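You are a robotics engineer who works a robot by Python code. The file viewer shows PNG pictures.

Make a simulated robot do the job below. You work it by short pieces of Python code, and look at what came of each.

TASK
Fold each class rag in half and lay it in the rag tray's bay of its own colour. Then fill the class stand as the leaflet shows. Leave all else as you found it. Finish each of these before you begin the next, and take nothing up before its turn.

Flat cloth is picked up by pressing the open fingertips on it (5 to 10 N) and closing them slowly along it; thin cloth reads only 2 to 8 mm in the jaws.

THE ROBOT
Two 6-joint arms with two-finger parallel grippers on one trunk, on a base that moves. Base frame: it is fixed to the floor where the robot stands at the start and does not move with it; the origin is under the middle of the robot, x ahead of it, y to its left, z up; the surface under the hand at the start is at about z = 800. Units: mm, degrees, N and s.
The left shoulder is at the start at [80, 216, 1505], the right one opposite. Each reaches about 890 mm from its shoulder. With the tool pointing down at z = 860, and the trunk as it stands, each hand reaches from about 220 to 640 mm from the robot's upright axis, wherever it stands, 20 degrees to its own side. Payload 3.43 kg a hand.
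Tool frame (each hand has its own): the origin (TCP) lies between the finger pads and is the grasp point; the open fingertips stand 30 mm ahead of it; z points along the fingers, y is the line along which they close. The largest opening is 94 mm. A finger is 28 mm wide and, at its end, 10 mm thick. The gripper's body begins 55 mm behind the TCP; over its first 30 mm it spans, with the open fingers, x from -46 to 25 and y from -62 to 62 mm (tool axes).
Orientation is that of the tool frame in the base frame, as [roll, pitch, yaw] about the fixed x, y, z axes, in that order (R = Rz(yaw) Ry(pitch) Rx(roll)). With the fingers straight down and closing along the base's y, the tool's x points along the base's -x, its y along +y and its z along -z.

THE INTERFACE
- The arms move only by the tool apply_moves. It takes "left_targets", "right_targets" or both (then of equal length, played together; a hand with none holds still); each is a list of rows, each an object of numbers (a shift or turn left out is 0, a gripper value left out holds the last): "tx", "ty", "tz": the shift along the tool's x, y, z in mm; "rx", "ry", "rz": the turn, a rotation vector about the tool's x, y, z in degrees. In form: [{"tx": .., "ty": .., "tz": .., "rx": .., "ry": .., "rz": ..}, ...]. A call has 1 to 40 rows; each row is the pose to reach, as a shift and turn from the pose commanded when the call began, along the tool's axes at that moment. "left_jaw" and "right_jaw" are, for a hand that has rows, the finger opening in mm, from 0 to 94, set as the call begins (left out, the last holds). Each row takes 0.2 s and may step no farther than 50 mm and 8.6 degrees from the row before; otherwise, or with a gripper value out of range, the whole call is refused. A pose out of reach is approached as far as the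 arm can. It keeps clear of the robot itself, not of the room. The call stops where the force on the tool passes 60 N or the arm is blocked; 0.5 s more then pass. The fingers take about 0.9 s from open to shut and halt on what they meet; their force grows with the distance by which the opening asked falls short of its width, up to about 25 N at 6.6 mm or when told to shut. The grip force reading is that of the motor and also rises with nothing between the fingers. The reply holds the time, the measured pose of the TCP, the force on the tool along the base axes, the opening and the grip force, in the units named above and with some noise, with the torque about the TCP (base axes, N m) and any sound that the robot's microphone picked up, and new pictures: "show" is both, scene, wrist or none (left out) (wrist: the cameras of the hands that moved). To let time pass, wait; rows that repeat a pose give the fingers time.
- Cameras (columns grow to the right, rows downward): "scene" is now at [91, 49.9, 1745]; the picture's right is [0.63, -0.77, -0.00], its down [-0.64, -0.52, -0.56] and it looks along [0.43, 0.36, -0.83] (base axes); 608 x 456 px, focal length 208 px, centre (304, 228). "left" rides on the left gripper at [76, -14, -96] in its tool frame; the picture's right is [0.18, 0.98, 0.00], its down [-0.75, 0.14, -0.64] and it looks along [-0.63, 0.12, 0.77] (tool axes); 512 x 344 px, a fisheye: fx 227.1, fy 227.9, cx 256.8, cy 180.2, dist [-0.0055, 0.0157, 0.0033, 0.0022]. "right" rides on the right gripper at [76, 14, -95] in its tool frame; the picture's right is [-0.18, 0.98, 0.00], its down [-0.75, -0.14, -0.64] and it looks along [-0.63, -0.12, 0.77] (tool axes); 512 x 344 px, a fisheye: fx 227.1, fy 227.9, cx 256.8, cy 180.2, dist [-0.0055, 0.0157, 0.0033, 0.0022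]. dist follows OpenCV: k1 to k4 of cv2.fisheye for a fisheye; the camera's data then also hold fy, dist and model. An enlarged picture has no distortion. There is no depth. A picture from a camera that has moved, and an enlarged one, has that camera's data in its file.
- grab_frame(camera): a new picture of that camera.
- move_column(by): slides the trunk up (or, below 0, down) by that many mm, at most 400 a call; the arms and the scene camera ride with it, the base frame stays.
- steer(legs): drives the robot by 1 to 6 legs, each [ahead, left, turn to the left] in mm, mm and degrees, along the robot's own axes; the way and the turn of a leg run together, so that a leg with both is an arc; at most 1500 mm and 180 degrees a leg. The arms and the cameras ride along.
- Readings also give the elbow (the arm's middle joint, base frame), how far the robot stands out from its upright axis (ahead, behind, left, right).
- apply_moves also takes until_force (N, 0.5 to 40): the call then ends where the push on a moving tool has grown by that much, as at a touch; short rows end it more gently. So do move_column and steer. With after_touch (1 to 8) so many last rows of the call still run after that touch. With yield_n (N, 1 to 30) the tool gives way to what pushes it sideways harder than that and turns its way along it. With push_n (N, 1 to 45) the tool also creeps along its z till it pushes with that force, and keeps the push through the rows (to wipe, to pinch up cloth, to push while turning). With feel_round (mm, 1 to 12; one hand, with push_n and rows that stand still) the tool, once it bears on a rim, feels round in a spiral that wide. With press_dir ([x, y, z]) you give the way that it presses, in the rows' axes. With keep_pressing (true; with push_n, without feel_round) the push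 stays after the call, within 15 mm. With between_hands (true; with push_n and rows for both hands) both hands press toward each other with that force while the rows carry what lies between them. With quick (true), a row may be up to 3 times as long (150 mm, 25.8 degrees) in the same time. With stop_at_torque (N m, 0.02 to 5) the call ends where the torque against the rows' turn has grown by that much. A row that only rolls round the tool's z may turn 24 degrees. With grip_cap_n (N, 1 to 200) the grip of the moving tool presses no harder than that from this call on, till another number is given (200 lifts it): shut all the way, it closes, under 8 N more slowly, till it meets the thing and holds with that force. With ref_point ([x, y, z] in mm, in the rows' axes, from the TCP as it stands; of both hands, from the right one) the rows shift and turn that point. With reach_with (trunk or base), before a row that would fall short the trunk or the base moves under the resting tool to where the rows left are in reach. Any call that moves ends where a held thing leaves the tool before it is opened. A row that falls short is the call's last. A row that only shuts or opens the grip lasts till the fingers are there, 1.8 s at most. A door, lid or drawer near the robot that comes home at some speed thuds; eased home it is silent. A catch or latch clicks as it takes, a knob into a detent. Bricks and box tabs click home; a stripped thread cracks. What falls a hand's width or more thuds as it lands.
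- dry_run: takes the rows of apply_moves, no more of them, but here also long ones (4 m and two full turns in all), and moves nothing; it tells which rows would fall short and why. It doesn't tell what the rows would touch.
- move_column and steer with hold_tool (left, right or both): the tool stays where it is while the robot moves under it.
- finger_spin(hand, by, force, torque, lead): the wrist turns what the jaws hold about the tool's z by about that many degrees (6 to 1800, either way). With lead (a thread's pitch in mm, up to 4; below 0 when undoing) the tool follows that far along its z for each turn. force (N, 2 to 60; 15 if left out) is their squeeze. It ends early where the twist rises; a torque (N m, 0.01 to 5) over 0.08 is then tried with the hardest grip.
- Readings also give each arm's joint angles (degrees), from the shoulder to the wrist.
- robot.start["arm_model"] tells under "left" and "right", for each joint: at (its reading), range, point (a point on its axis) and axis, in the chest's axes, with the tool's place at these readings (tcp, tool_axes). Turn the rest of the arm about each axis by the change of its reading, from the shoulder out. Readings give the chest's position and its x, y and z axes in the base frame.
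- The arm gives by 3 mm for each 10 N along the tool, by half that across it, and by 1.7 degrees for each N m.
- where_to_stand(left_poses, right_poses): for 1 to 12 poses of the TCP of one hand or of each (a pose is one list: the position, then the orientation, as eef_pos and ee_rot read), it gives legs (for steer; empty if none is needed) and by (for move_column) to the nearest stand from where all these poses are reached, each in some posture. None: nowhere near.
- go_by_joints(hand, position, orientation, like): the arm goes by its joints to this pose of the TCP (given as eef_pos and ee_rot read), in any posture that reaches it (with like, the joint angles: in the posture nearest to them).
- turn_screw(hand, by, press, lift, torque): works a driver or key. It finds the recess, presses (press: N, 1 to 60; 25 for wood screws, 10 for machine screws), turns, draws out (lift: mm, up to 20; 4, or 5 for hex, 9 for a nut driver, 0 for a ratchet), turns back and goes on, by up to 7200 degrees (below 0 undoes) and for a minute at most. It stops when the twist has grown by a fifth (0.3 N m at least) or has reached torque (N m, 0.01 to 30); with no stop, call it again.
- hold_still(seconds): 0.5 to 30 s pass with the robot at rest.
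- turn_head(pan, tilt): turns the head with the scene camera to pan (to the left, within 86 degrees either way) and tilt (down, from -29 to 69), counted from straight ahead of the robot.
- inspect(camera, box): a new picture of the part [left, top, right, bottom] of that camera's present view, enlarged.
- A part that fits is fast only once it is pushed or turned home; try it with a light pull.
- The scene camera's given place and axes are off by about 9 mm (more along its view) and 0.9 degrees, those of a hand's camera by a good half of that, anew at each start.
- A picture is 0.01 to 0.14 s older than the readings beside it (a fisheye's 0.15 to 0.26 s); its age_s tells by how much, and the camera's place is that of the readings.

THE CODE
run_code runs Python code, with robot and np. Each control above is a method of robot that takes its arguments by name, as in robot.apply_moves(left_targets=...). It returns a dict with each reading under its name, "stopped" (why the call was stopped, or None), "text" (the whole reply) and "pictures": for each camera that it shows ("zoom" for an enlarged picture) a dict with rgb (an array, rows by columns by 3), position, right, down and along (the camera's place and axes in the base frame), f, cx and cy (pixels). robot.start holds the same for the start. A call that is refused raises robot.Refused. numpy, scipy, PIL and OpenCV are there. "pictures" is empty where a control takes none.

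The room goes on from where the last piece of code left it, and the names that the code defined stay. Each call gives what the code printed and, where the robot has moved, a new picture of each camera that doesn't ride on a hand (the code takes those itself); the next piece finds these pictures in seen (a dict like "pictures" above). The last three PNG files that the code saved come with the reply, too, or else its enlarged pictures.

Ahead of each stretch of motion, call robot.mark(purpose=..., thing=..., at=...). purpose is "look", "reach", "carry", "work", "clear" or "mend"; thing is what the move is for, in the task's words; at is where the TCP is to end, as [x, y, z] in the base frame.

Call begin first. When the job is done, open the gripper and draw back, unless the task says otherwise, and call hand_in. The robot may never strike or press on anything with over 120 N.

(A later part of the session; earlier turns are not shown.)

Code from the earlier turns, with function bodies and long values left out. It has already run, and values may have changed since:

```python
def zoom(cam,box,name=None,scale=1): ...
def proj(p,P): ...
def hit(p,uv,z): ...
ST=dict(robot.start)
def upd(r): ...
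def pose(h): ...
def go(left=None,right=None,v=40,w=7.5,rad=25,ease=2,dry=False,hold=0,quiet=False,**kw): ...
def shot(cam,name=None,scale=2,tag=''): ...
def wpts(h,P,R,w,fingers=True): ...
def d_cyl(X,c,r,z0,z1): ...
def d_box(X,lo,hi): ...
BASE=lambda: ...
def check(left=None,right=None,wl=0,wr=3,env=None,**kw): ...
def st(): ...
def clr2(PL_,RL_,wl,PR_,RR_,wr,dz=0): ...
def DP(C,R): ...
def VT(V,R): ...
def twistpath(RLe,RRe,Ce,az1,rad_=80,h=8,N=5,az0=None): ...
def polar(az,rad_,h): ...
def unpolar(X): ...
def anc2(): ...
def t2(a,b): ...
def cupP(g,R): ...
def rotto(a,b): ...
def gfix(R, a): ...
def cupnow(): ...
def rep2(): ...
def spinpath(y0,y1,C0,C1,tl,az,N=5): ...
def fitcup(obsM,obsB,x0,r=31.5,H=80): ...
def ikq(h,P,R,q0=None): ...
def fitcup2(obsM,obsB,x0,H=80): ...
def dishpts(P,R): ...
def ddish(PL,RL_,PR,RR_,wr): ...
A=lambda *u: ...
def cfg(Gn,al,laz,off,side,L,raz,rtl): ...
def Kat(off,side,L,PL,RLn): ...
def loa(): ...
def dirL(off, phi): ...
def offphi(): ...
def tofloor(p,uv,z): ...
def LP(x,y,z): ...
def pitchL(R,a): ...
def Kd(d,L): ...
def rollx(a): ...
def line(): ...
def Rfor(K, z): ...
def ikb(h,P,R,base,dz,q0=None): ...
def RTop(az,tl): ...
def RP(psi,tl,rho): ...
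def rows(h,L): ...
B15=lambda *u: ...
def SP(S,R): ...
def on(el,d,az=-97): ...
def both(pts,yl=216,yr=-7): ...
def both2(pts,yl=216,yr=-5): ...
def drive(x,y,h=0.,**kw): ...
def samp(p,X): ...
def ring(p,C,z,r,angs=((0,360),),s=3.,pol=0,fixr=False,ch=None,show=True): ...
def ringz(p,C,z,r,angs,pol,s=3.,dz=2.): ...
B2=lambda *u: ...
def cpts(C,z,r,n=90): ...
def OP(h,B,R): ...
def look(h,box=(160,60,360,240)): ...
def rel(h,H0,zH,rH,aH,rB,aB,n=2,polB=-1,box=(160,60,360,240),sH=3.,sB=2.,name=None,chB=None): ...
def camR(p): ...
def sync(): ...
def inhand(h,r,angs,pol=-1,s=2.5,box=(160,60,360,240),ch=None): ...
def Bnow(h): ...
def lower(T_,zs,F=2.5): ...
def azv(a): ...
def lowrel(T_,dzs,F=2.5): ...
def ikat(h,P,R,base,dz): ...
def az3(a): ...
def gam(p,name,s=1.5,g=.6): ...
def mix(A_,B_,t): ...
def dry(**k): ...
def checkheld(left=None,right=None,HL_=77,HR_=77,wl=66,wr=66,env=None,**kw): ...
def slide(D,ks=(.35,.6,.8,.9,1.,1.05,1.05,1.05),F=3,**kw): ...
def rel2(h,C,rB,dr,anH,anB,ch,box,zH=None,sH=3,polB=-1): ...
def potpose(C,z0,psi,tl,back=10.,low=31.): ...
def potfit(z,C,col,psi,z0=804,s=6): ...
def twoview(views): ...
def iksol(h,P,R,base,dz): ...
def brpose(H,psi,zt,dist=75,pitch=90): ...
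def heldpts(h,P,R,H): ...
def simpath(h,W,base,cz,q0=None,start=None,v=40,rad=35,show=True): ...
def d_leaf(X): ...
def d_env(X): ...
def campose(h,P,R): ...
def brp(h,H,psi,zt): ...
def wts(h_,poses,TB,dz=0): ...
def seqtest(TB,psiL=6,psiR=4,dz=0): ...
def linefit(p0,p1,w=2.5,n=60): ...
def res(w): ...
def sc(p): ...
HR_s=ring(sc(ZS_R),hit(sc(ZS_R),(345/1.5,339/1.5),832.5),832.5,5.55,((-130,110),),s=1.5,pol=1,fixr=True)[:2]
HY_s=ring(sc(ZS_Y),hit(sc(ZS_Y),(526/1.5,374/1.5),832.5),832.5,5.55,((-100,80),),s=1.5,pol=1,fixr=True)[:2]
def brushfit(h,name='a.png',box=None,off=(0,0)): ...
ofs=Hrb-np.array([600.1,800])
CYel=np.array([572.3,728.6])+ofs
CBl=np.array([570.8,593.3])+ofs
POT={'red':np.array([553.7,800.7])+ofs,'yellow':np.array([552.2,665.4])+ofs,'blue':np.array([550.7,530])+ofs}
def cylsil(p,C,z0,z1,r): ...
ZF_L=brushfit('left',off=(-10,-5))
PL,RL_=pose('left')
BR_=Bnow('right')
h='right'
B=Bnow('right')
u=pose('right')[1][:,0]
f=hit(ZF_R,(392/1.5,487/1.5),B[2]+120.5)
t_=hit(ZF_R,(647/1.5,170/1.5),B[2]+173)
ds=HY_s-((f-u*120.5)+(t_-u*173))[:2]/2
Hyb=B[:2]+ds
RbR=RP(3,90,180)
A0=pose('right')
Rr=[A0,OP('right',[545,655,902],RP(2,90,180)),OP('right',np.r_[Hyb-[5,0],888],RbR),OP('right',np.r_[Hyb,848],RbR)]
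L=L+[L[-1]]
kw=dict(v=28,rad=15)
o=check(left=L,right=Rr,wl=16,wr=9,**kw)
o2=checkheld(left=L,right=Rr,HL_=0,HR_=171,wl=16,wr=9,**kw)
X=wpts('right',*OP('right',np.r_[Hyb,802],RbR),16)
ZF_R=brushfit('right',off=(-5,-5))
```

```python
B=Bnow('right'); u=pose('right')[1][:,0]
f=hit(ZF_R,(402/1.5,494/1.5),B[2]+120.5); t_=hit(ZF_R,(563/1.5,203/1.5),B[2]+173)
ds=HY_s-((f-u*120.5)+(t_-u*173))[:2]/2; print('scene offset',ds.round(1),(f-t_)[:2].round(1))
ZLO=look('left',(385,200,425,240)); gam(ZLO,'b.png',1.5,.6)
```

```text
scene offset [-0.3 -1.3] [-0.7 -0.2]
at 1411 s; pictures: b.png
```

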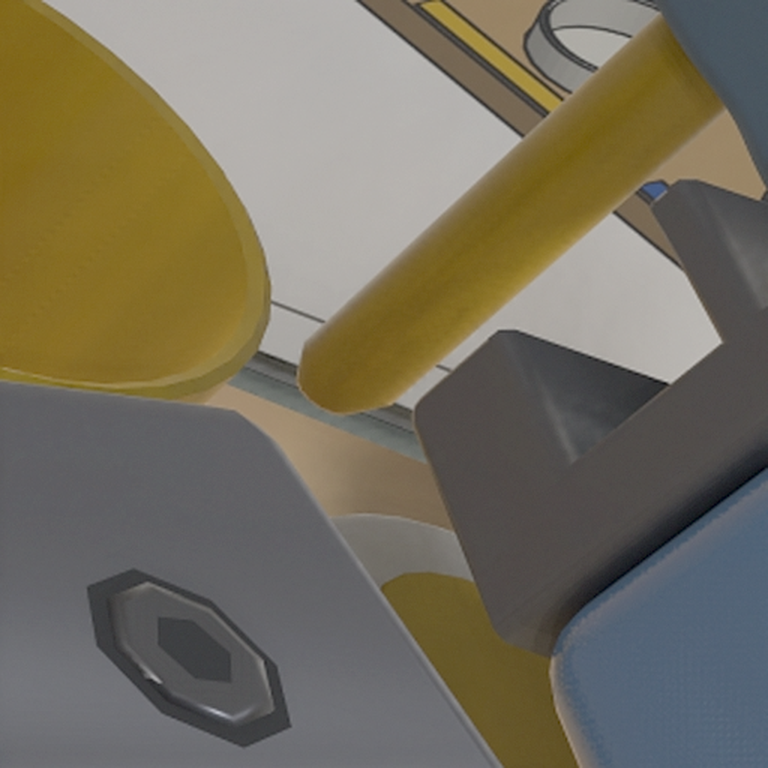

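```python
uL=np.array([0,0,1.])
f=hit(ZF_L,(412/1.5,499/1.5),833+120.5); t_=hit(ZF_L,(501/1.5,207/1.5),833+173)
print('red at second touch',(HR_s-(f+t_)[:2]/2).round(1))
```

```text
red at second touch [-0.1  0.4]
at 1411 s; pictures: none, as the robot has not moved
```

```python
h='right'
robot.mark(purpose='carry',thing='yellow brush',at=[579.4,663.,888.])
lowrel({h:(-1.0,-1.6)},[-4,-8,-11],F=2.3); sync(); print(Bnow(h))
ZF_R=brushfit('right',off=(-5,-5))
```

```text
None [('right', array([598. , 664.7, 836.3]), [-0.4, -0.6, -0.1])]
[598.7 664.1 835.7]
at 1412 s; pictures: scene, a.png
```

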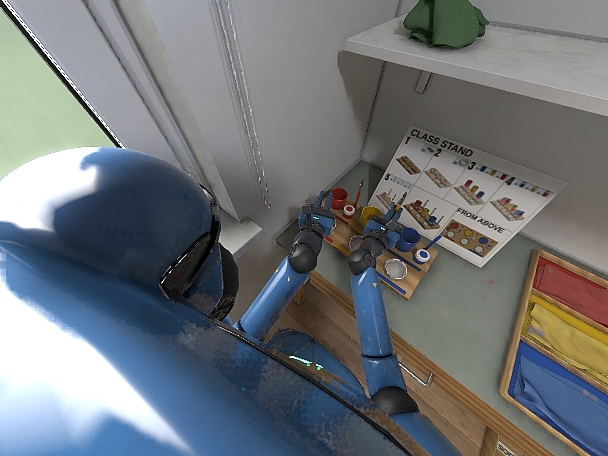

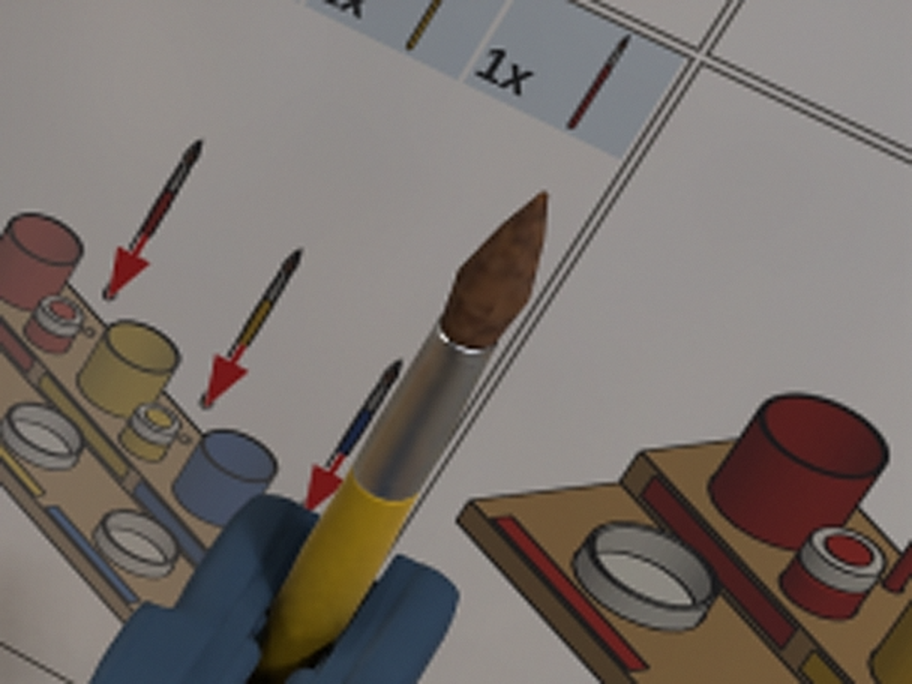

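```python
B=Bnow(h); u=pose(h)[1][:,0]
f=hit(ZF_R,(390/1.5,474/1.5),836+120.5); t_=hit(ZF_R,(545/1.5,191/1.5),836+173)
ds=HY_s-((f-u*120.5)+(t_-u*173))[:2]/2; print('scene offset',ds.round(1),(f-t_)[:2].round(1))
d=ds+[-0.7,-0.3]; assert np.abs(d).max()<3
lowrel({h:tuple(d)},[-1.5,-4,-7,-10,-14,-18,-22,-26],F=2.5); sync(); print(Bnow(h),ST['right_ft_torque'])
gam(zoom('right',[130,90,390,260]),'a.png',1.5,.7)
```

```text
scene offset [ 1.7 -0.3] [-0.8 -0.4]
stopped in row 5 (right hand): the force on the tool changed by as much as was asked; the commanded pose now lies on the row's line, as far along as the tool got [('right', array([599.1, 664.1, 829.8]), [0.6, -0.4, 0.8])]
[599. 663. 830.] [0.0, -0.07, 0.03]
at 1414 s; pictures: scene, a.png
```

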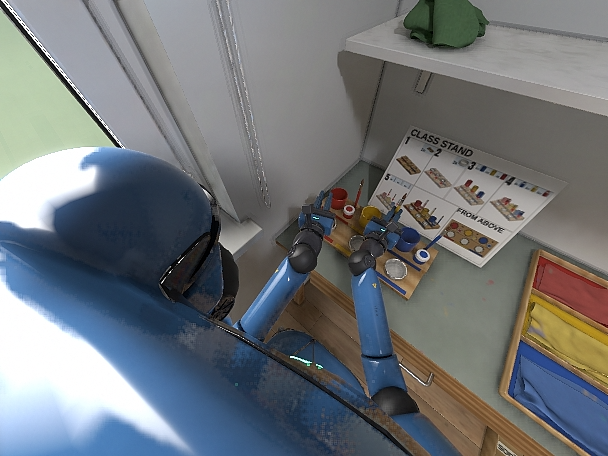

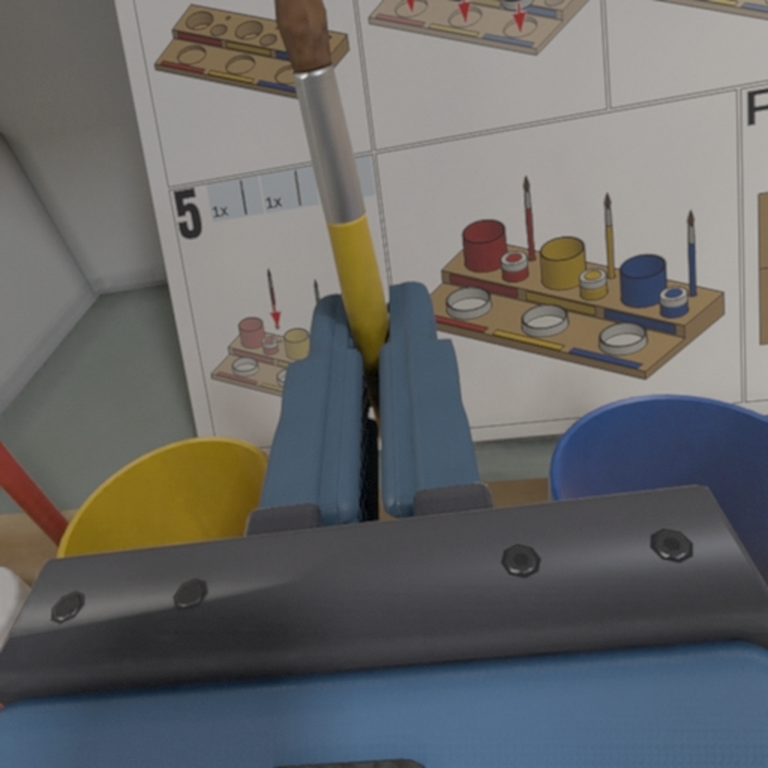

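```python
print(Bnow('right'), HY_s)
ZF_R=brushfit('right',off=(-5,-5))
import inspect as _i
```

```text
[599. 663. 830.] [594.5 659.8]
at 1414 s; pictures: a.png
```

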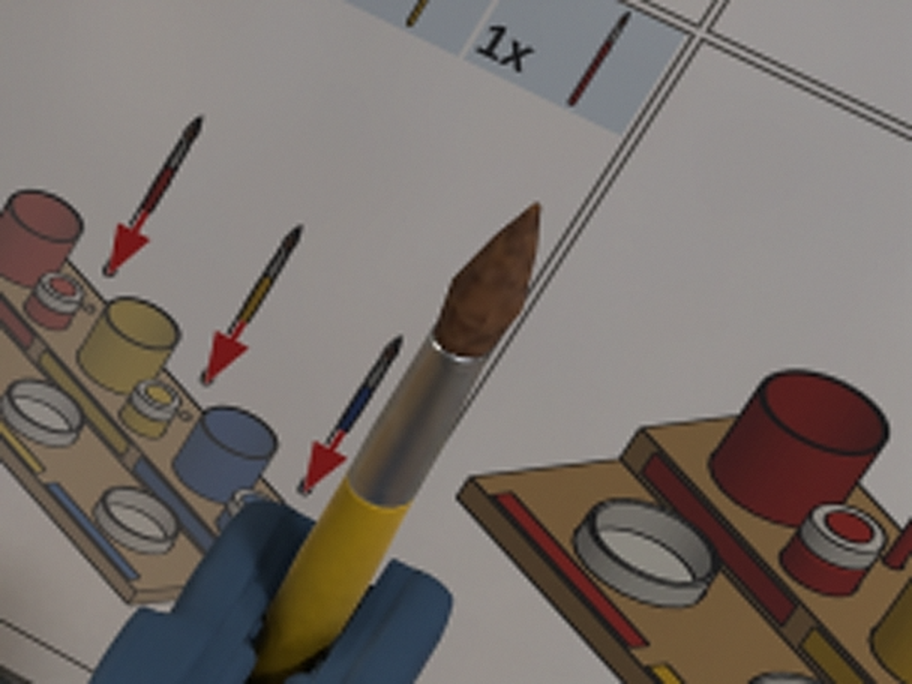

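```python
for tz in (830,832.5):
    a=hit(ZF_R,np.array([381,487])/1.5,tz+120.5); b=hit(ZF_R,np.array([538,204])/1.5,tz+173)
    print(tz,a.round(1),b.round(1), (HY_s-(a[:2]+b[:2])/2+np.array([-.7,-.3])).round(1))
p=robot.grab_frame(camera='right')['pictures']['right']
from PIL import Image
Image.fromarray(p['rgb']).resize((1024,688),Image.BICUBIC).save('b.png')
z=zoom('scene',[310,170,440,290],'c.png',1.5)
print(ST['right_wrist_force'],ST['right_ft_torque'])
```

```text
830 [592.  659.  950.5] [ 593.9  659.3 1003. ] [0.8 0.3]
832.5 [589.4 658.7 953. ] [ 591.   659.  1005.5] [3.6 0.6]
[0.6, -0.4, 0.8] [0.0, -0.07, 0.03]
at 1414 s; pictures: b.png, c.png
```

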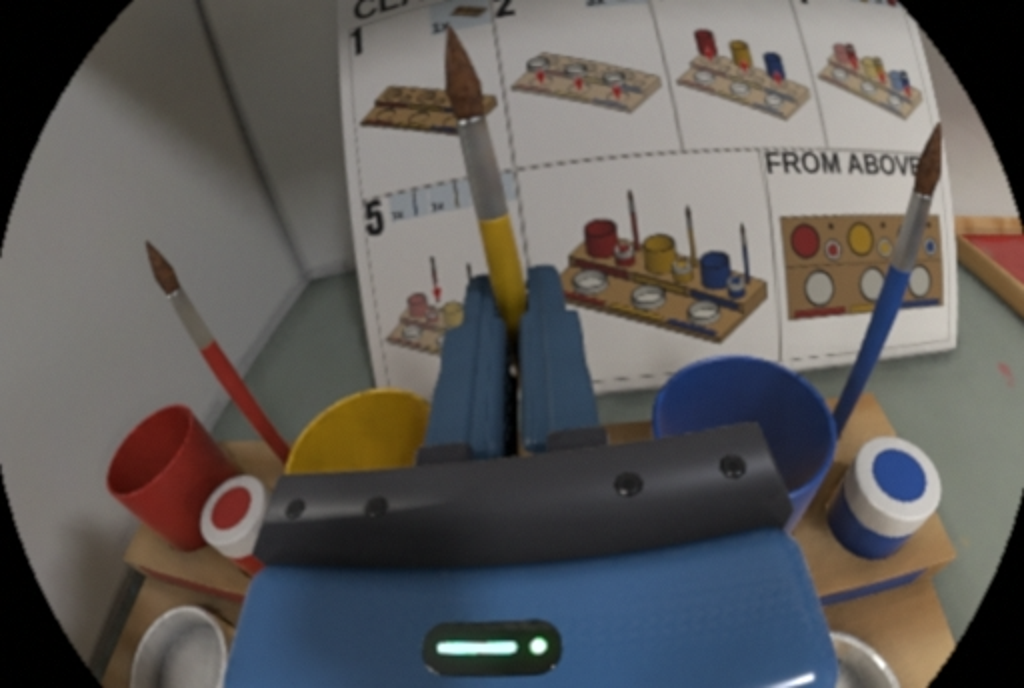

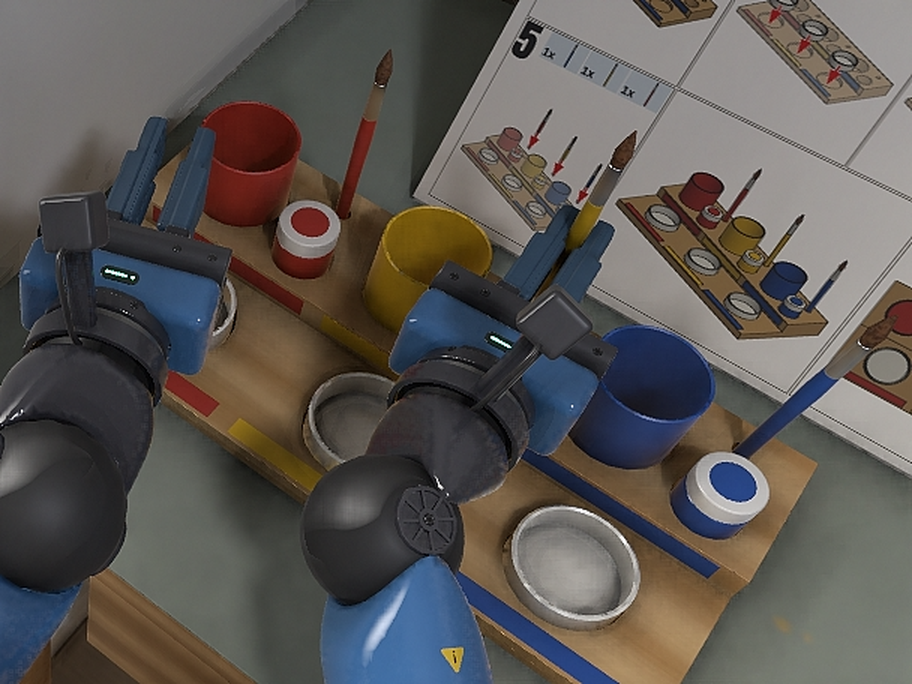

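```python
p=robot.grab_frame(camera='left')['pictures']['left']
Image.fromarray(p['rgb']).resize((1024,688),Image.BICUBIC).save('b.png')
uv=proj(p,np.array([599,663,835.])); print(uv)
uv=np.ravel(uv)
z=zoom('left',[int(uv[0]-45),int(uv[1]-40),int(uv[0]+45),int(uv[1]+27)],'c.png',1.5)
```

```text
[394.1 237.4]
at 1414 s; pictures: b.png, c.png
```

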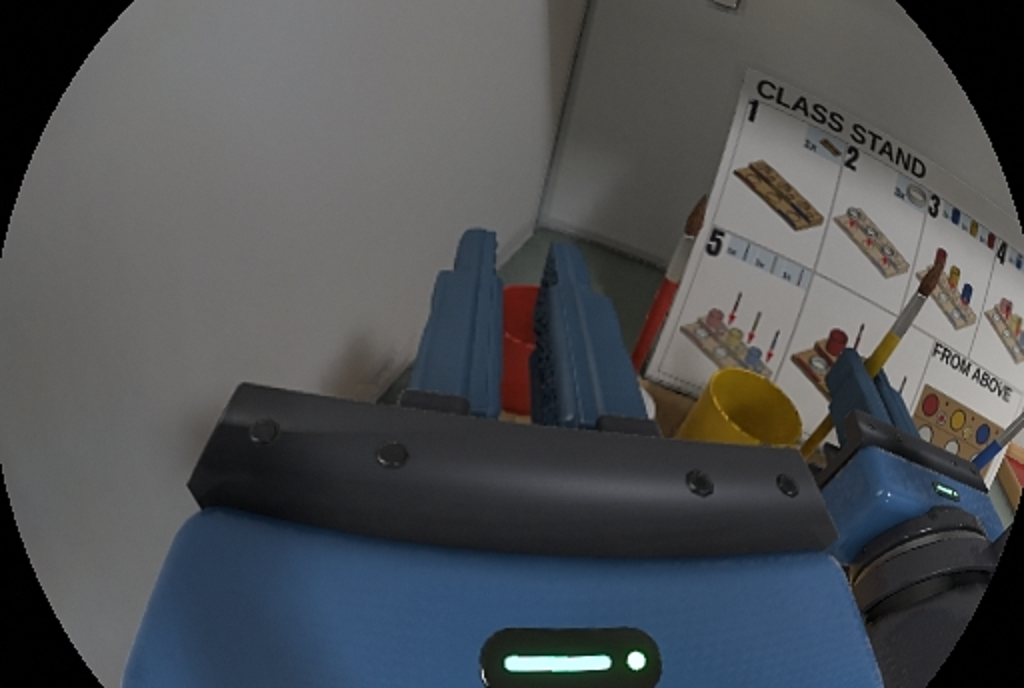

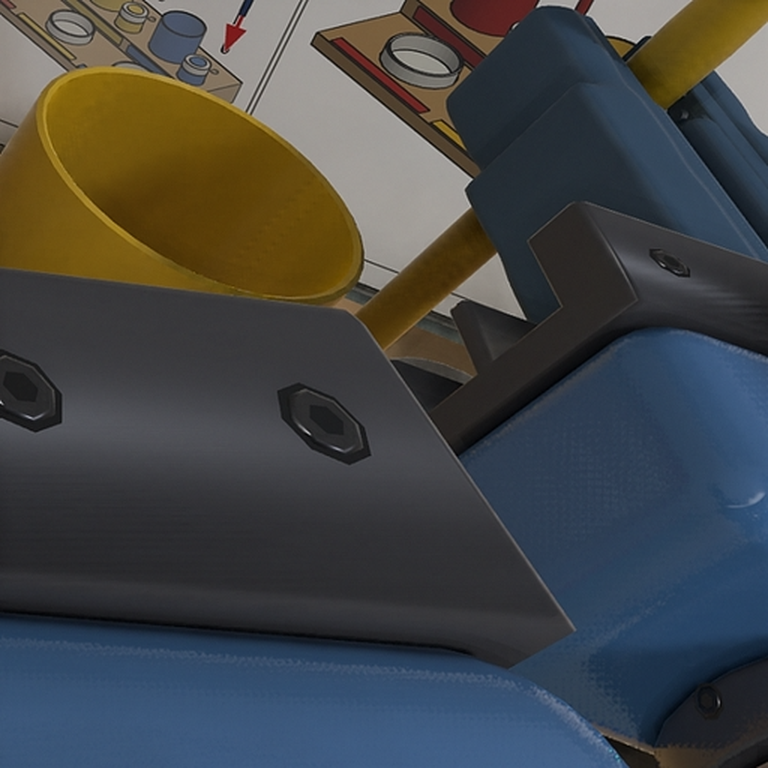

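```python
P,R=pose('right')
robot.mark(purpose='carry',thing='yellow brush',at=[float(P[0]+2),float(P[1]),float(P[2]-27)])
r=slide({'right':(2.0,0.3)},ks=(.3,.6,1,1,1,1),F=3)
print(r['text'][:600])
```

```text
None [('right', array([601.4, 663.9, 824. ]), [-0.8, 0.3, 0.0], [-0.01, -0.01, 0.0])]
time_s: 1415.1
left_eef_pos: [458.2, 847.4, 958.3]
left_ee_rot: [157.2, -89.8, 44.5]
left_wrist_force: [0.1, 0.8, 0.2]
left_mean force: [-0.18, -0.05, 0.1]
left_ft_torque: [-0.02, -0.01, 0.01]
left_gripper_width: 15.6
left_grip_force: 0.0
left_joint angles: [-0.6, -22.2, 0.0, 138.1, -42.0, -33.4, -142.9]
left_elbow: [-33.6, 771.5, 854.3]
right_eef_pos: [583.4, 663.6, 910.0]
right_ee_rot: [-72.0, -89.9, -105.0]
right_wrist_force: [-0.8, 0.3, 0.0]
right_mean force: [0.38, 0.19, 0.25]
right_ft_torque: [-0.01, -0.01, 0.0]
right_gripper_width: 8.8
right_grip_force: 21.8
right_joint angles: [-45.0,
at 1415 s; pictures: scene
```

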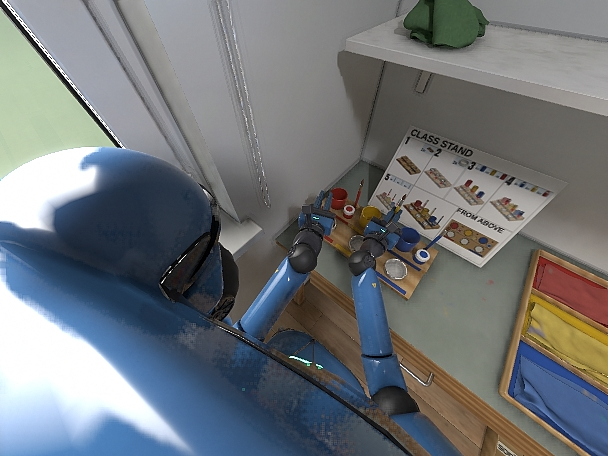

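```python
lowrel({'right':(0,0)},[-5,-10,-14,-17,-19,-21,-23],F=3)
print(pose('right')[0],ST['right_ft_torque'])
```

```text
None [('right', array([600.8, 663.9, 803. ]), [0.1, 0.4, 0.3])]
[582.4 663.1 887.4] [0.0, -0.01, -0.05]
at 1417 s; pictures: scene
```

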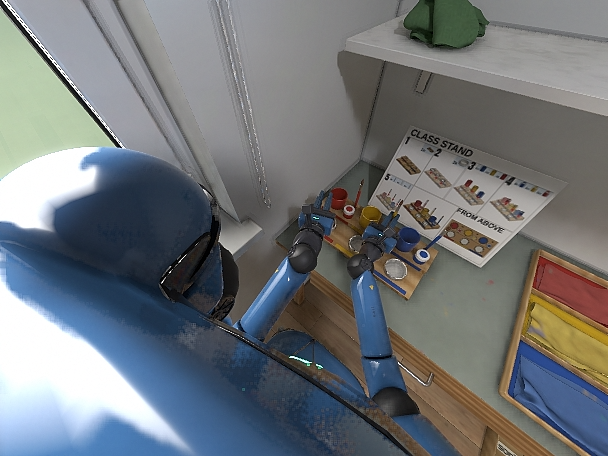

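```python
P,R=pose('right'); PL,RL=pose('left')
zt=R[:,2]
WR=[(P-zt*14+np.r_[0,0,5],R),(P-zt*40+np.r_[0,0,22],R),(np.array([500,645,950.]),R),(np.array([460,620,975.]),RP(0,90,180))]
print(dry(right=WR))
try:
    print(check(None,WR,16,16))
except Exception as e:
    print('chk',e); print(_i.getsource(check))
print(ST['right_joint angles'] if 'right_joint angles' in ST else [k for k in ST])
```

```text
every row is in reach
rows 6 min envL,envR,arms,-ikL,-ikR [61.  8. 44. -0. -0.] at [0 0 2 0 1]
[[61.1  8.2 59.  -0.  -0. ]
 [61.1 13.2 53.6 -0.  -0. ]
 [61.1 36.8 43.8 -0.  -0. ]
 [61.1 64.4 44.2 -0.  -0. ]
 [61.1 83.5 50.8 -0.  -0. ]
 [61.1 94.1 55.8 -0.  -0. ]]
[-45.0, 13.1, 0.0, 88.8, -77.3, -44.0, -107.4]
at 1417 s; pictures: scene
```

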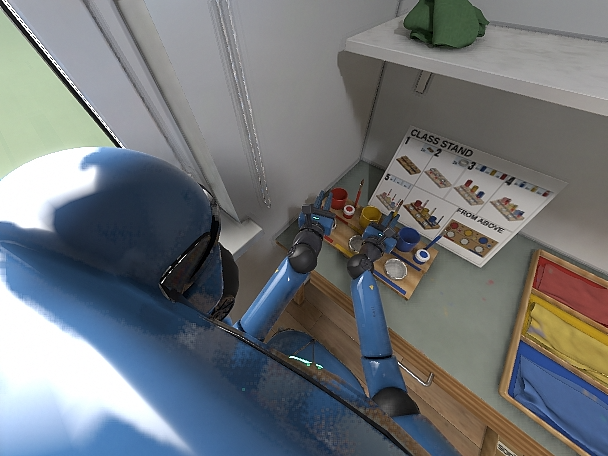

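```python
WR=[(P-zt*14+np.r_[0,0,5],R),(P-zt*40+np.r_[0,0,22],R),(np.array([500,640,950.]),R),(np.array([450,590,975.]),RP(0,90,180))]
print(dry(right=WR)); 
robot.mark(purpose='clear',thing='yellow brush',at=[450,590,975])
upd(robot.apply_moves(right_targets=rows('right',[(P,R)]),right_jaw=16))
print(ST['right_gripper_width'],ST['right_wrist_force'])
if ST['right_gripper_width']>13:
    go(right=WR[:2],v=20)
    go(right=WR[2:],v=35,right_jaw=70)
z=zoom('scene',[310,170,450,300],'c.png',1.5)
```

```text
every row is in reach
15.6 [0.3, -0.1, 0.2]
t 1418.7 stopped: None chest [ -10.2  555.8 1202.3]
  left [458.2 847.5 958.3] [156.7 -89.7  45.1] F [-0.1 -0.4  0. ] w 15.6 g 0.0 q [  -1.  -22.  138.  -42.  -33. -143.]
  right [542.7 660.7 909.6] [167.  -90.   15.8] F [-0.7 -0.2 -0.8] w 15.6 g 0.0 q [ -49.    9.   98.  -74.  -49. -113.]
  > right joints allow a turn about the tool's z of: [280.0, -60.0]
t 1421.0 stopped: None chest [ -10.2  555.8 1202.3]
  left [458.2 847.4 958.3] [157.3 -89.7  44.3] F [ 1.  -0.2  0.4] w 15.6 g 0.1 q [  -1.  -22.  138.  -42.  -33. -143.]
  right [450.5 592.8 972.4] [137.1 -89.8  42.8] F [0.5 0.6 0.6] w 70.3 g 0.0 q [ -55.   -3.  125.  -70.  -61. -127.]
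  > right joints allow a turn about the tool's z of: [300.0, -40.0]
at 1421 s; pictures: scene, c.png
```

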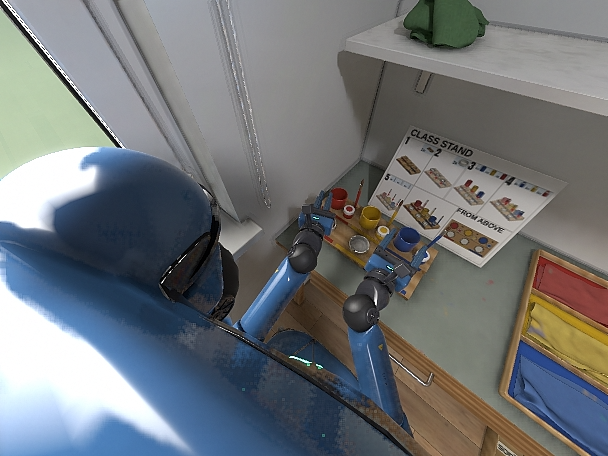

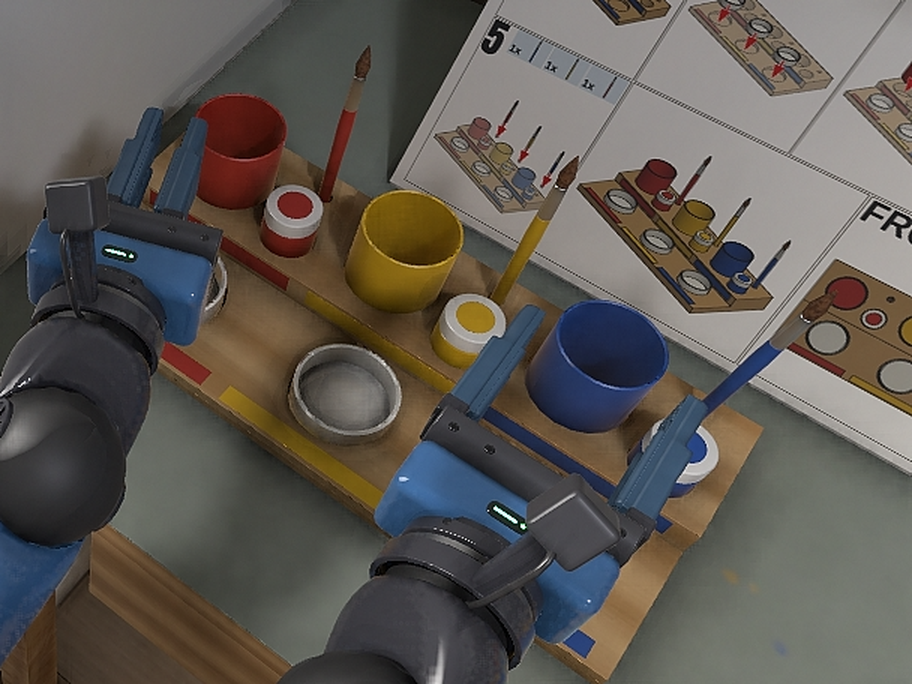

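```python
z=zoom('scene',[480,235,608,456],'a.png',1.5)
z=zoom('scene',[370,115,575,275],'b.png',1.7)
PL,RL=pose('left')
for tgt,psi in (((425,835,1000),22),((420,830,1010),20),((430,830,1020),22)):
    WL=[(np.array(tgt,float),RP(psi,90,180))]
    print(tgt,dry(left=WL)); 
    try: check(WL,None,70,70)
    except Exception as e: print(e)
```

```text
(425, 835, 1000) left hand would fall short: row 3 (row 3: joint 3 at its end (1 is at the shoulder); short by 6.0 mm and 0.0 degrees; the last pose is in reach with the trunk moved by 50.0 mm; with reach_with the robot looks for a place from which the rows are in reach)
rows 3 min envL,envR,arms,-ikL,-ikR [49. 98. 69. -4. -0.] at [0 0 2 2 0]
(420, 830, 1010) left hand would fall short: row 3, 4 (row 3: joint 3 at its end (1 is at the shoulder); short by 8.0 mm and 0.0 degrees; the last pose is in reach with the trunk moved by 50.0 mm; with reach_with the robot looks for a place from which the rows are in reach)
rows 4 min envL,envR,arms,-ikL,-ikR [ 49.  98.  69. -15.  -0.] at [0 0 3 3 0]
(430, 830, 1020) left hand would fall short: row 3, 4 (row 3: joint 3 at its end (1 is at the shoulder); short by 8.0 mm and 0.0 degrees; the last pose is in reach with the trunk moved by 50.0 mm; with reach_with the robot looks for a place from which the rows are in reach)
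rows 4 min envL,envR,arms,-ikL,-ikR [ 49.  98.  64. -14.  -0.] at [0 0 3 3 0]
at 1421 s; pictures: scene, a.png, b.png
```

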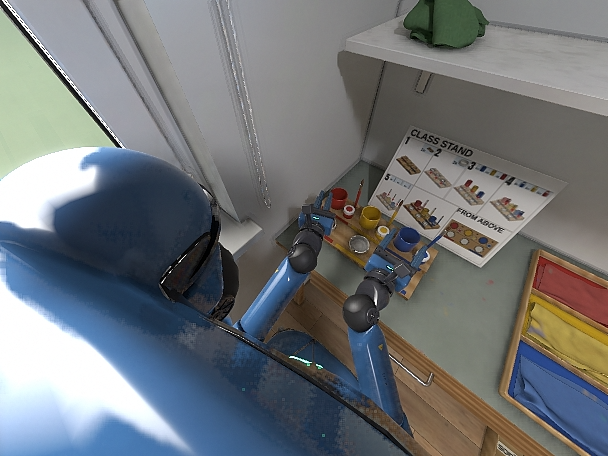

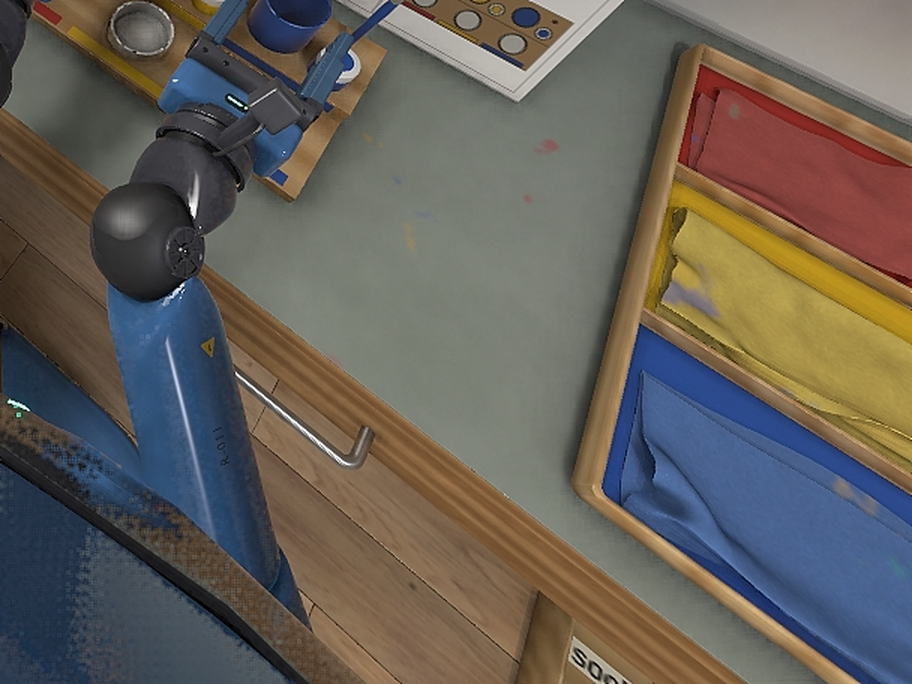

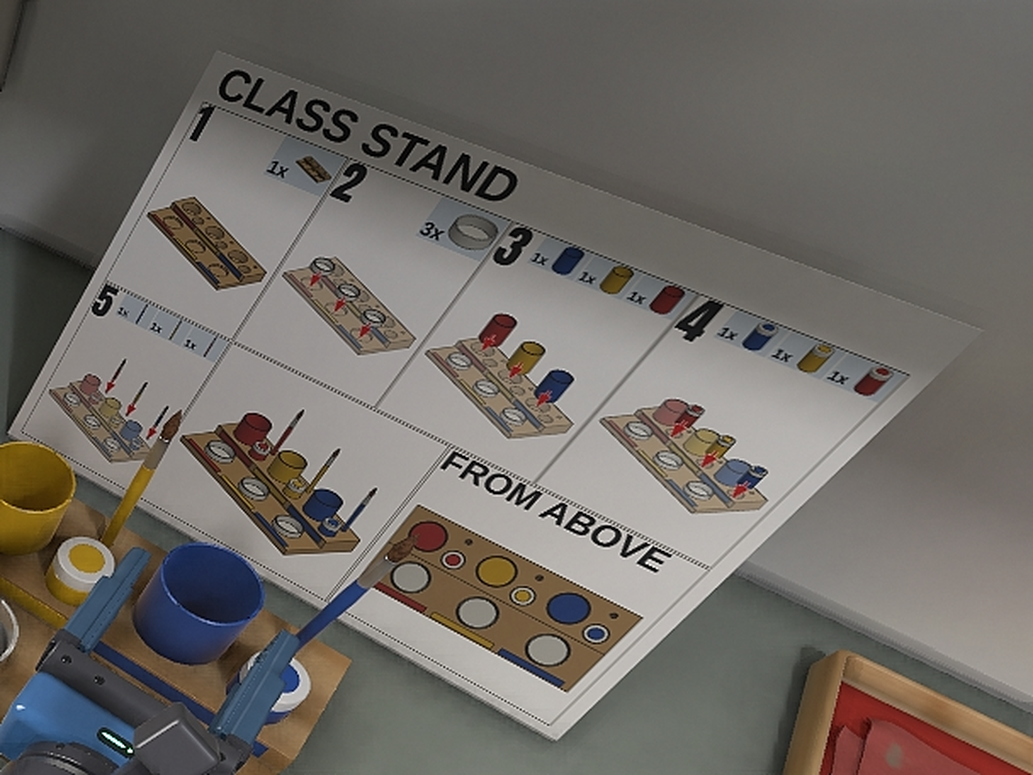

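```python
WL=[(np.array([460,842,990.]),RP(22,90,180))]
t=dry(left=WL); print(t); check(WL,None,70,70)
robot.mark(purpose='clear',thing='class stand',at=[460,842,1080])
if 'every row' in t:
    go(left=WL,v=20,left_jaw=70)
    r=upd(robot.move_column(by=90)); print(r['stopped'],ST['left_eef_pos'],ST['right_eef_pos'],ST['left_wrist_force'],ST['right_wrist_force'],ST['left_gripper_width'])
z=zoom('scene',[315,180,440,300],'c.png',1.5)
p=robot.grab_frame(camera='right')['pictures']['right']
Image.fromarray(p['rgb']).resize((1024,688),Image.BICUBIC).save('b.png')
p=robot.grab_frame(camera='left')['pictures']['left']
Image.fromarray(p['rgb']).resize((1024,688),Image.BICUBIC).save('a.png')
```

```text
every row is in reach
rows 3 min envL,envR,arms,-ikL,-ikR [47. 98. 75. -0. -0.] at [0 0 2 1 0]
t 1422.3 stopped: None chest [ -10.2  555.8 1202.3]
  left [459.4 842.9 989. ] [ -55.5  -89.9 -102.5] F [-0.2 -0.1  0.9] w 70.4 g 0.1 q [  -2.  -19.  142.  -39.  -40. -148.]
  right [450.4 592.8 972.4] [141.8 -89.8  38.2] F [-0.3 -0.9  0.4] w 70.3 g 0.0 q [ -55.   -3.  125.  -70.  -61. -127.]
  > left joints allow a turn about the tool's z of: [20.0, -320.0]
None [460.6, 843.2, 1078.0] [450.4, 592.8, 1063.1] [-0.9, -0.2, -0.5] [-0.8, 0.3, -0.3] 70.4
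at 1424 s; pictures: scene, c.png, b.png, a.png
```

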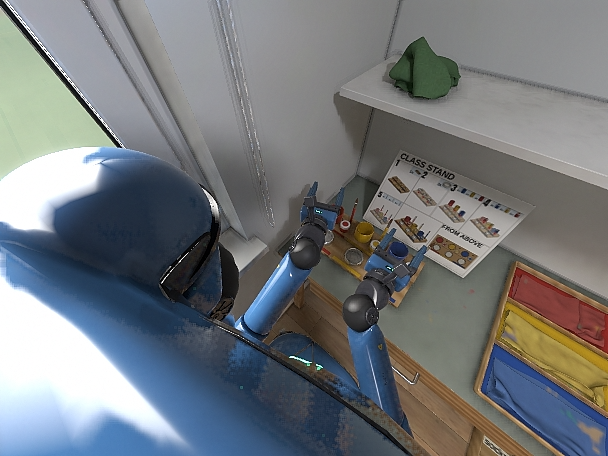

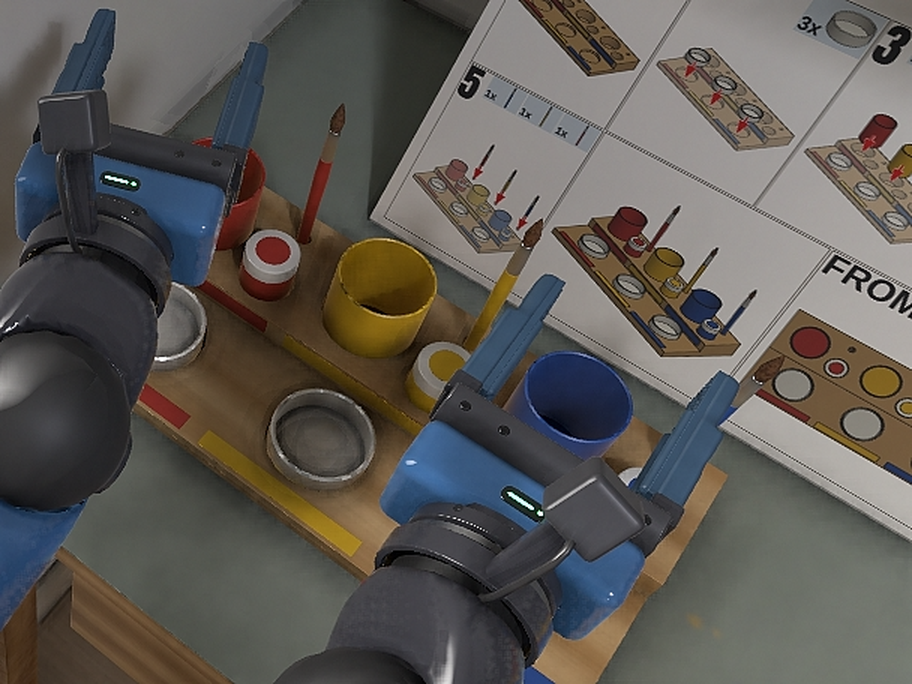

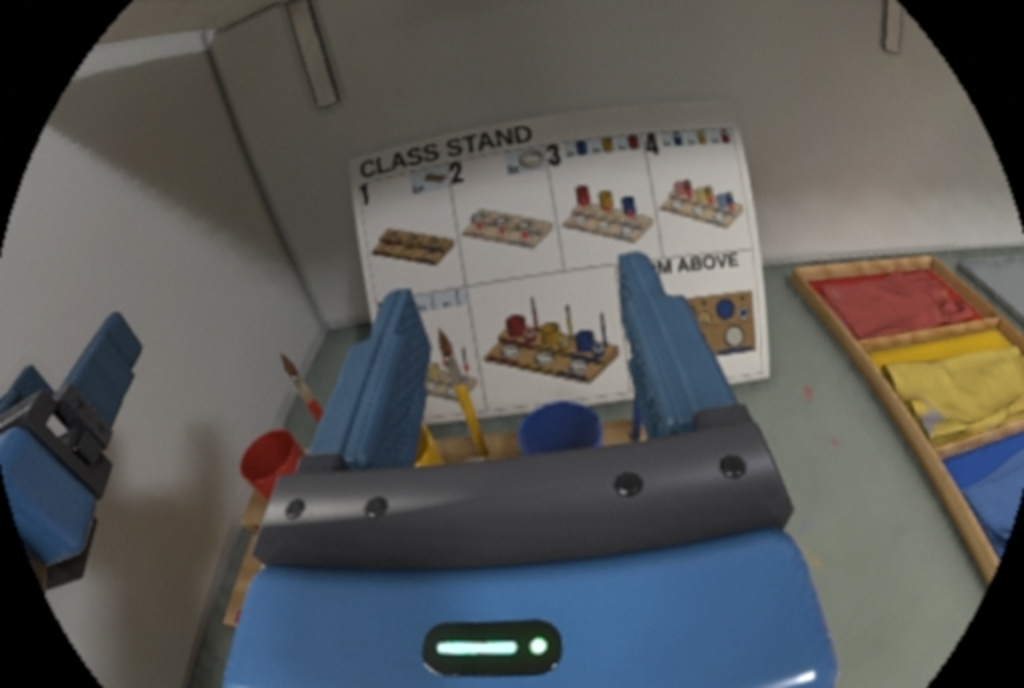

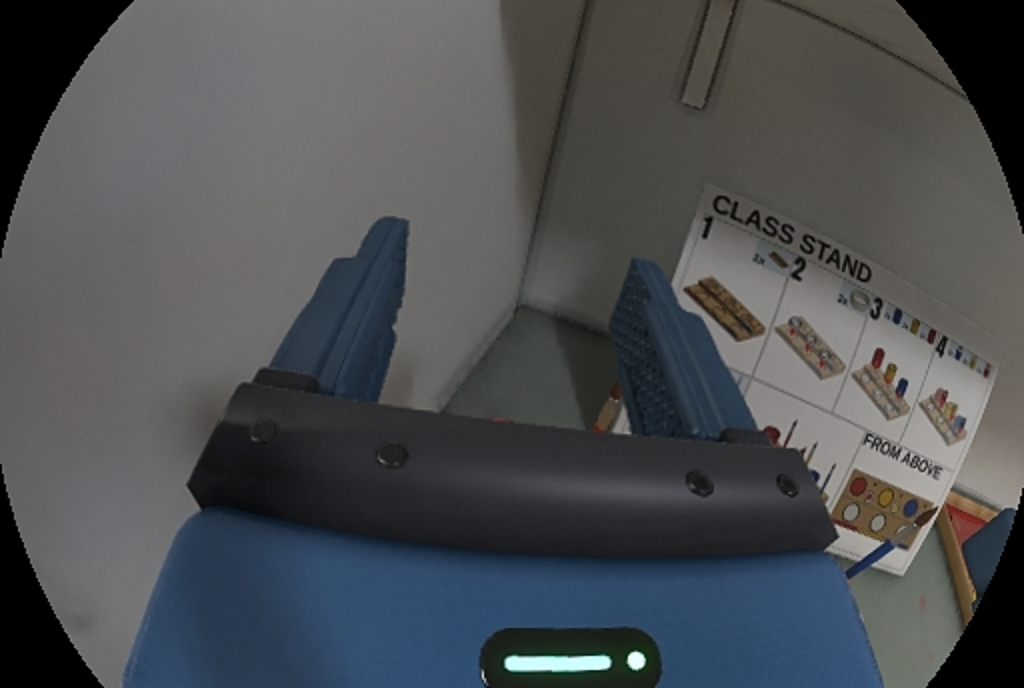

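```python
z=zoom('scene',[470,255,608,456],'a.png',1.7)
```

```text
at 1424 s; pictures: a.png
```

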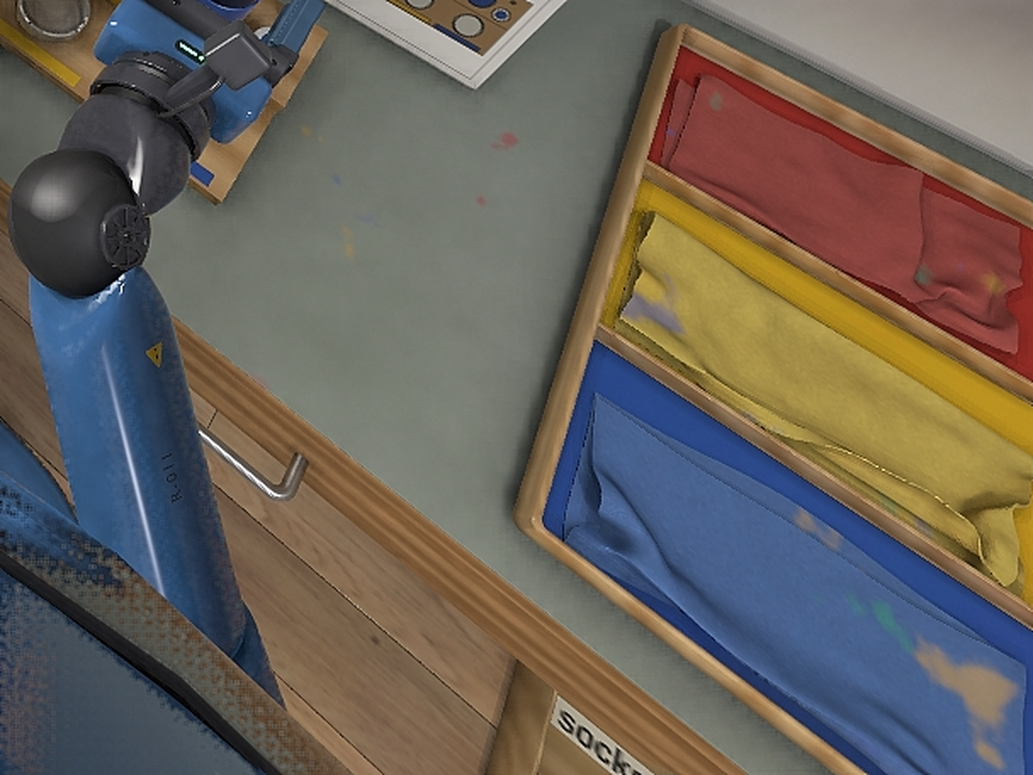

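Request:
hand_in()

```text
Handed in.
```

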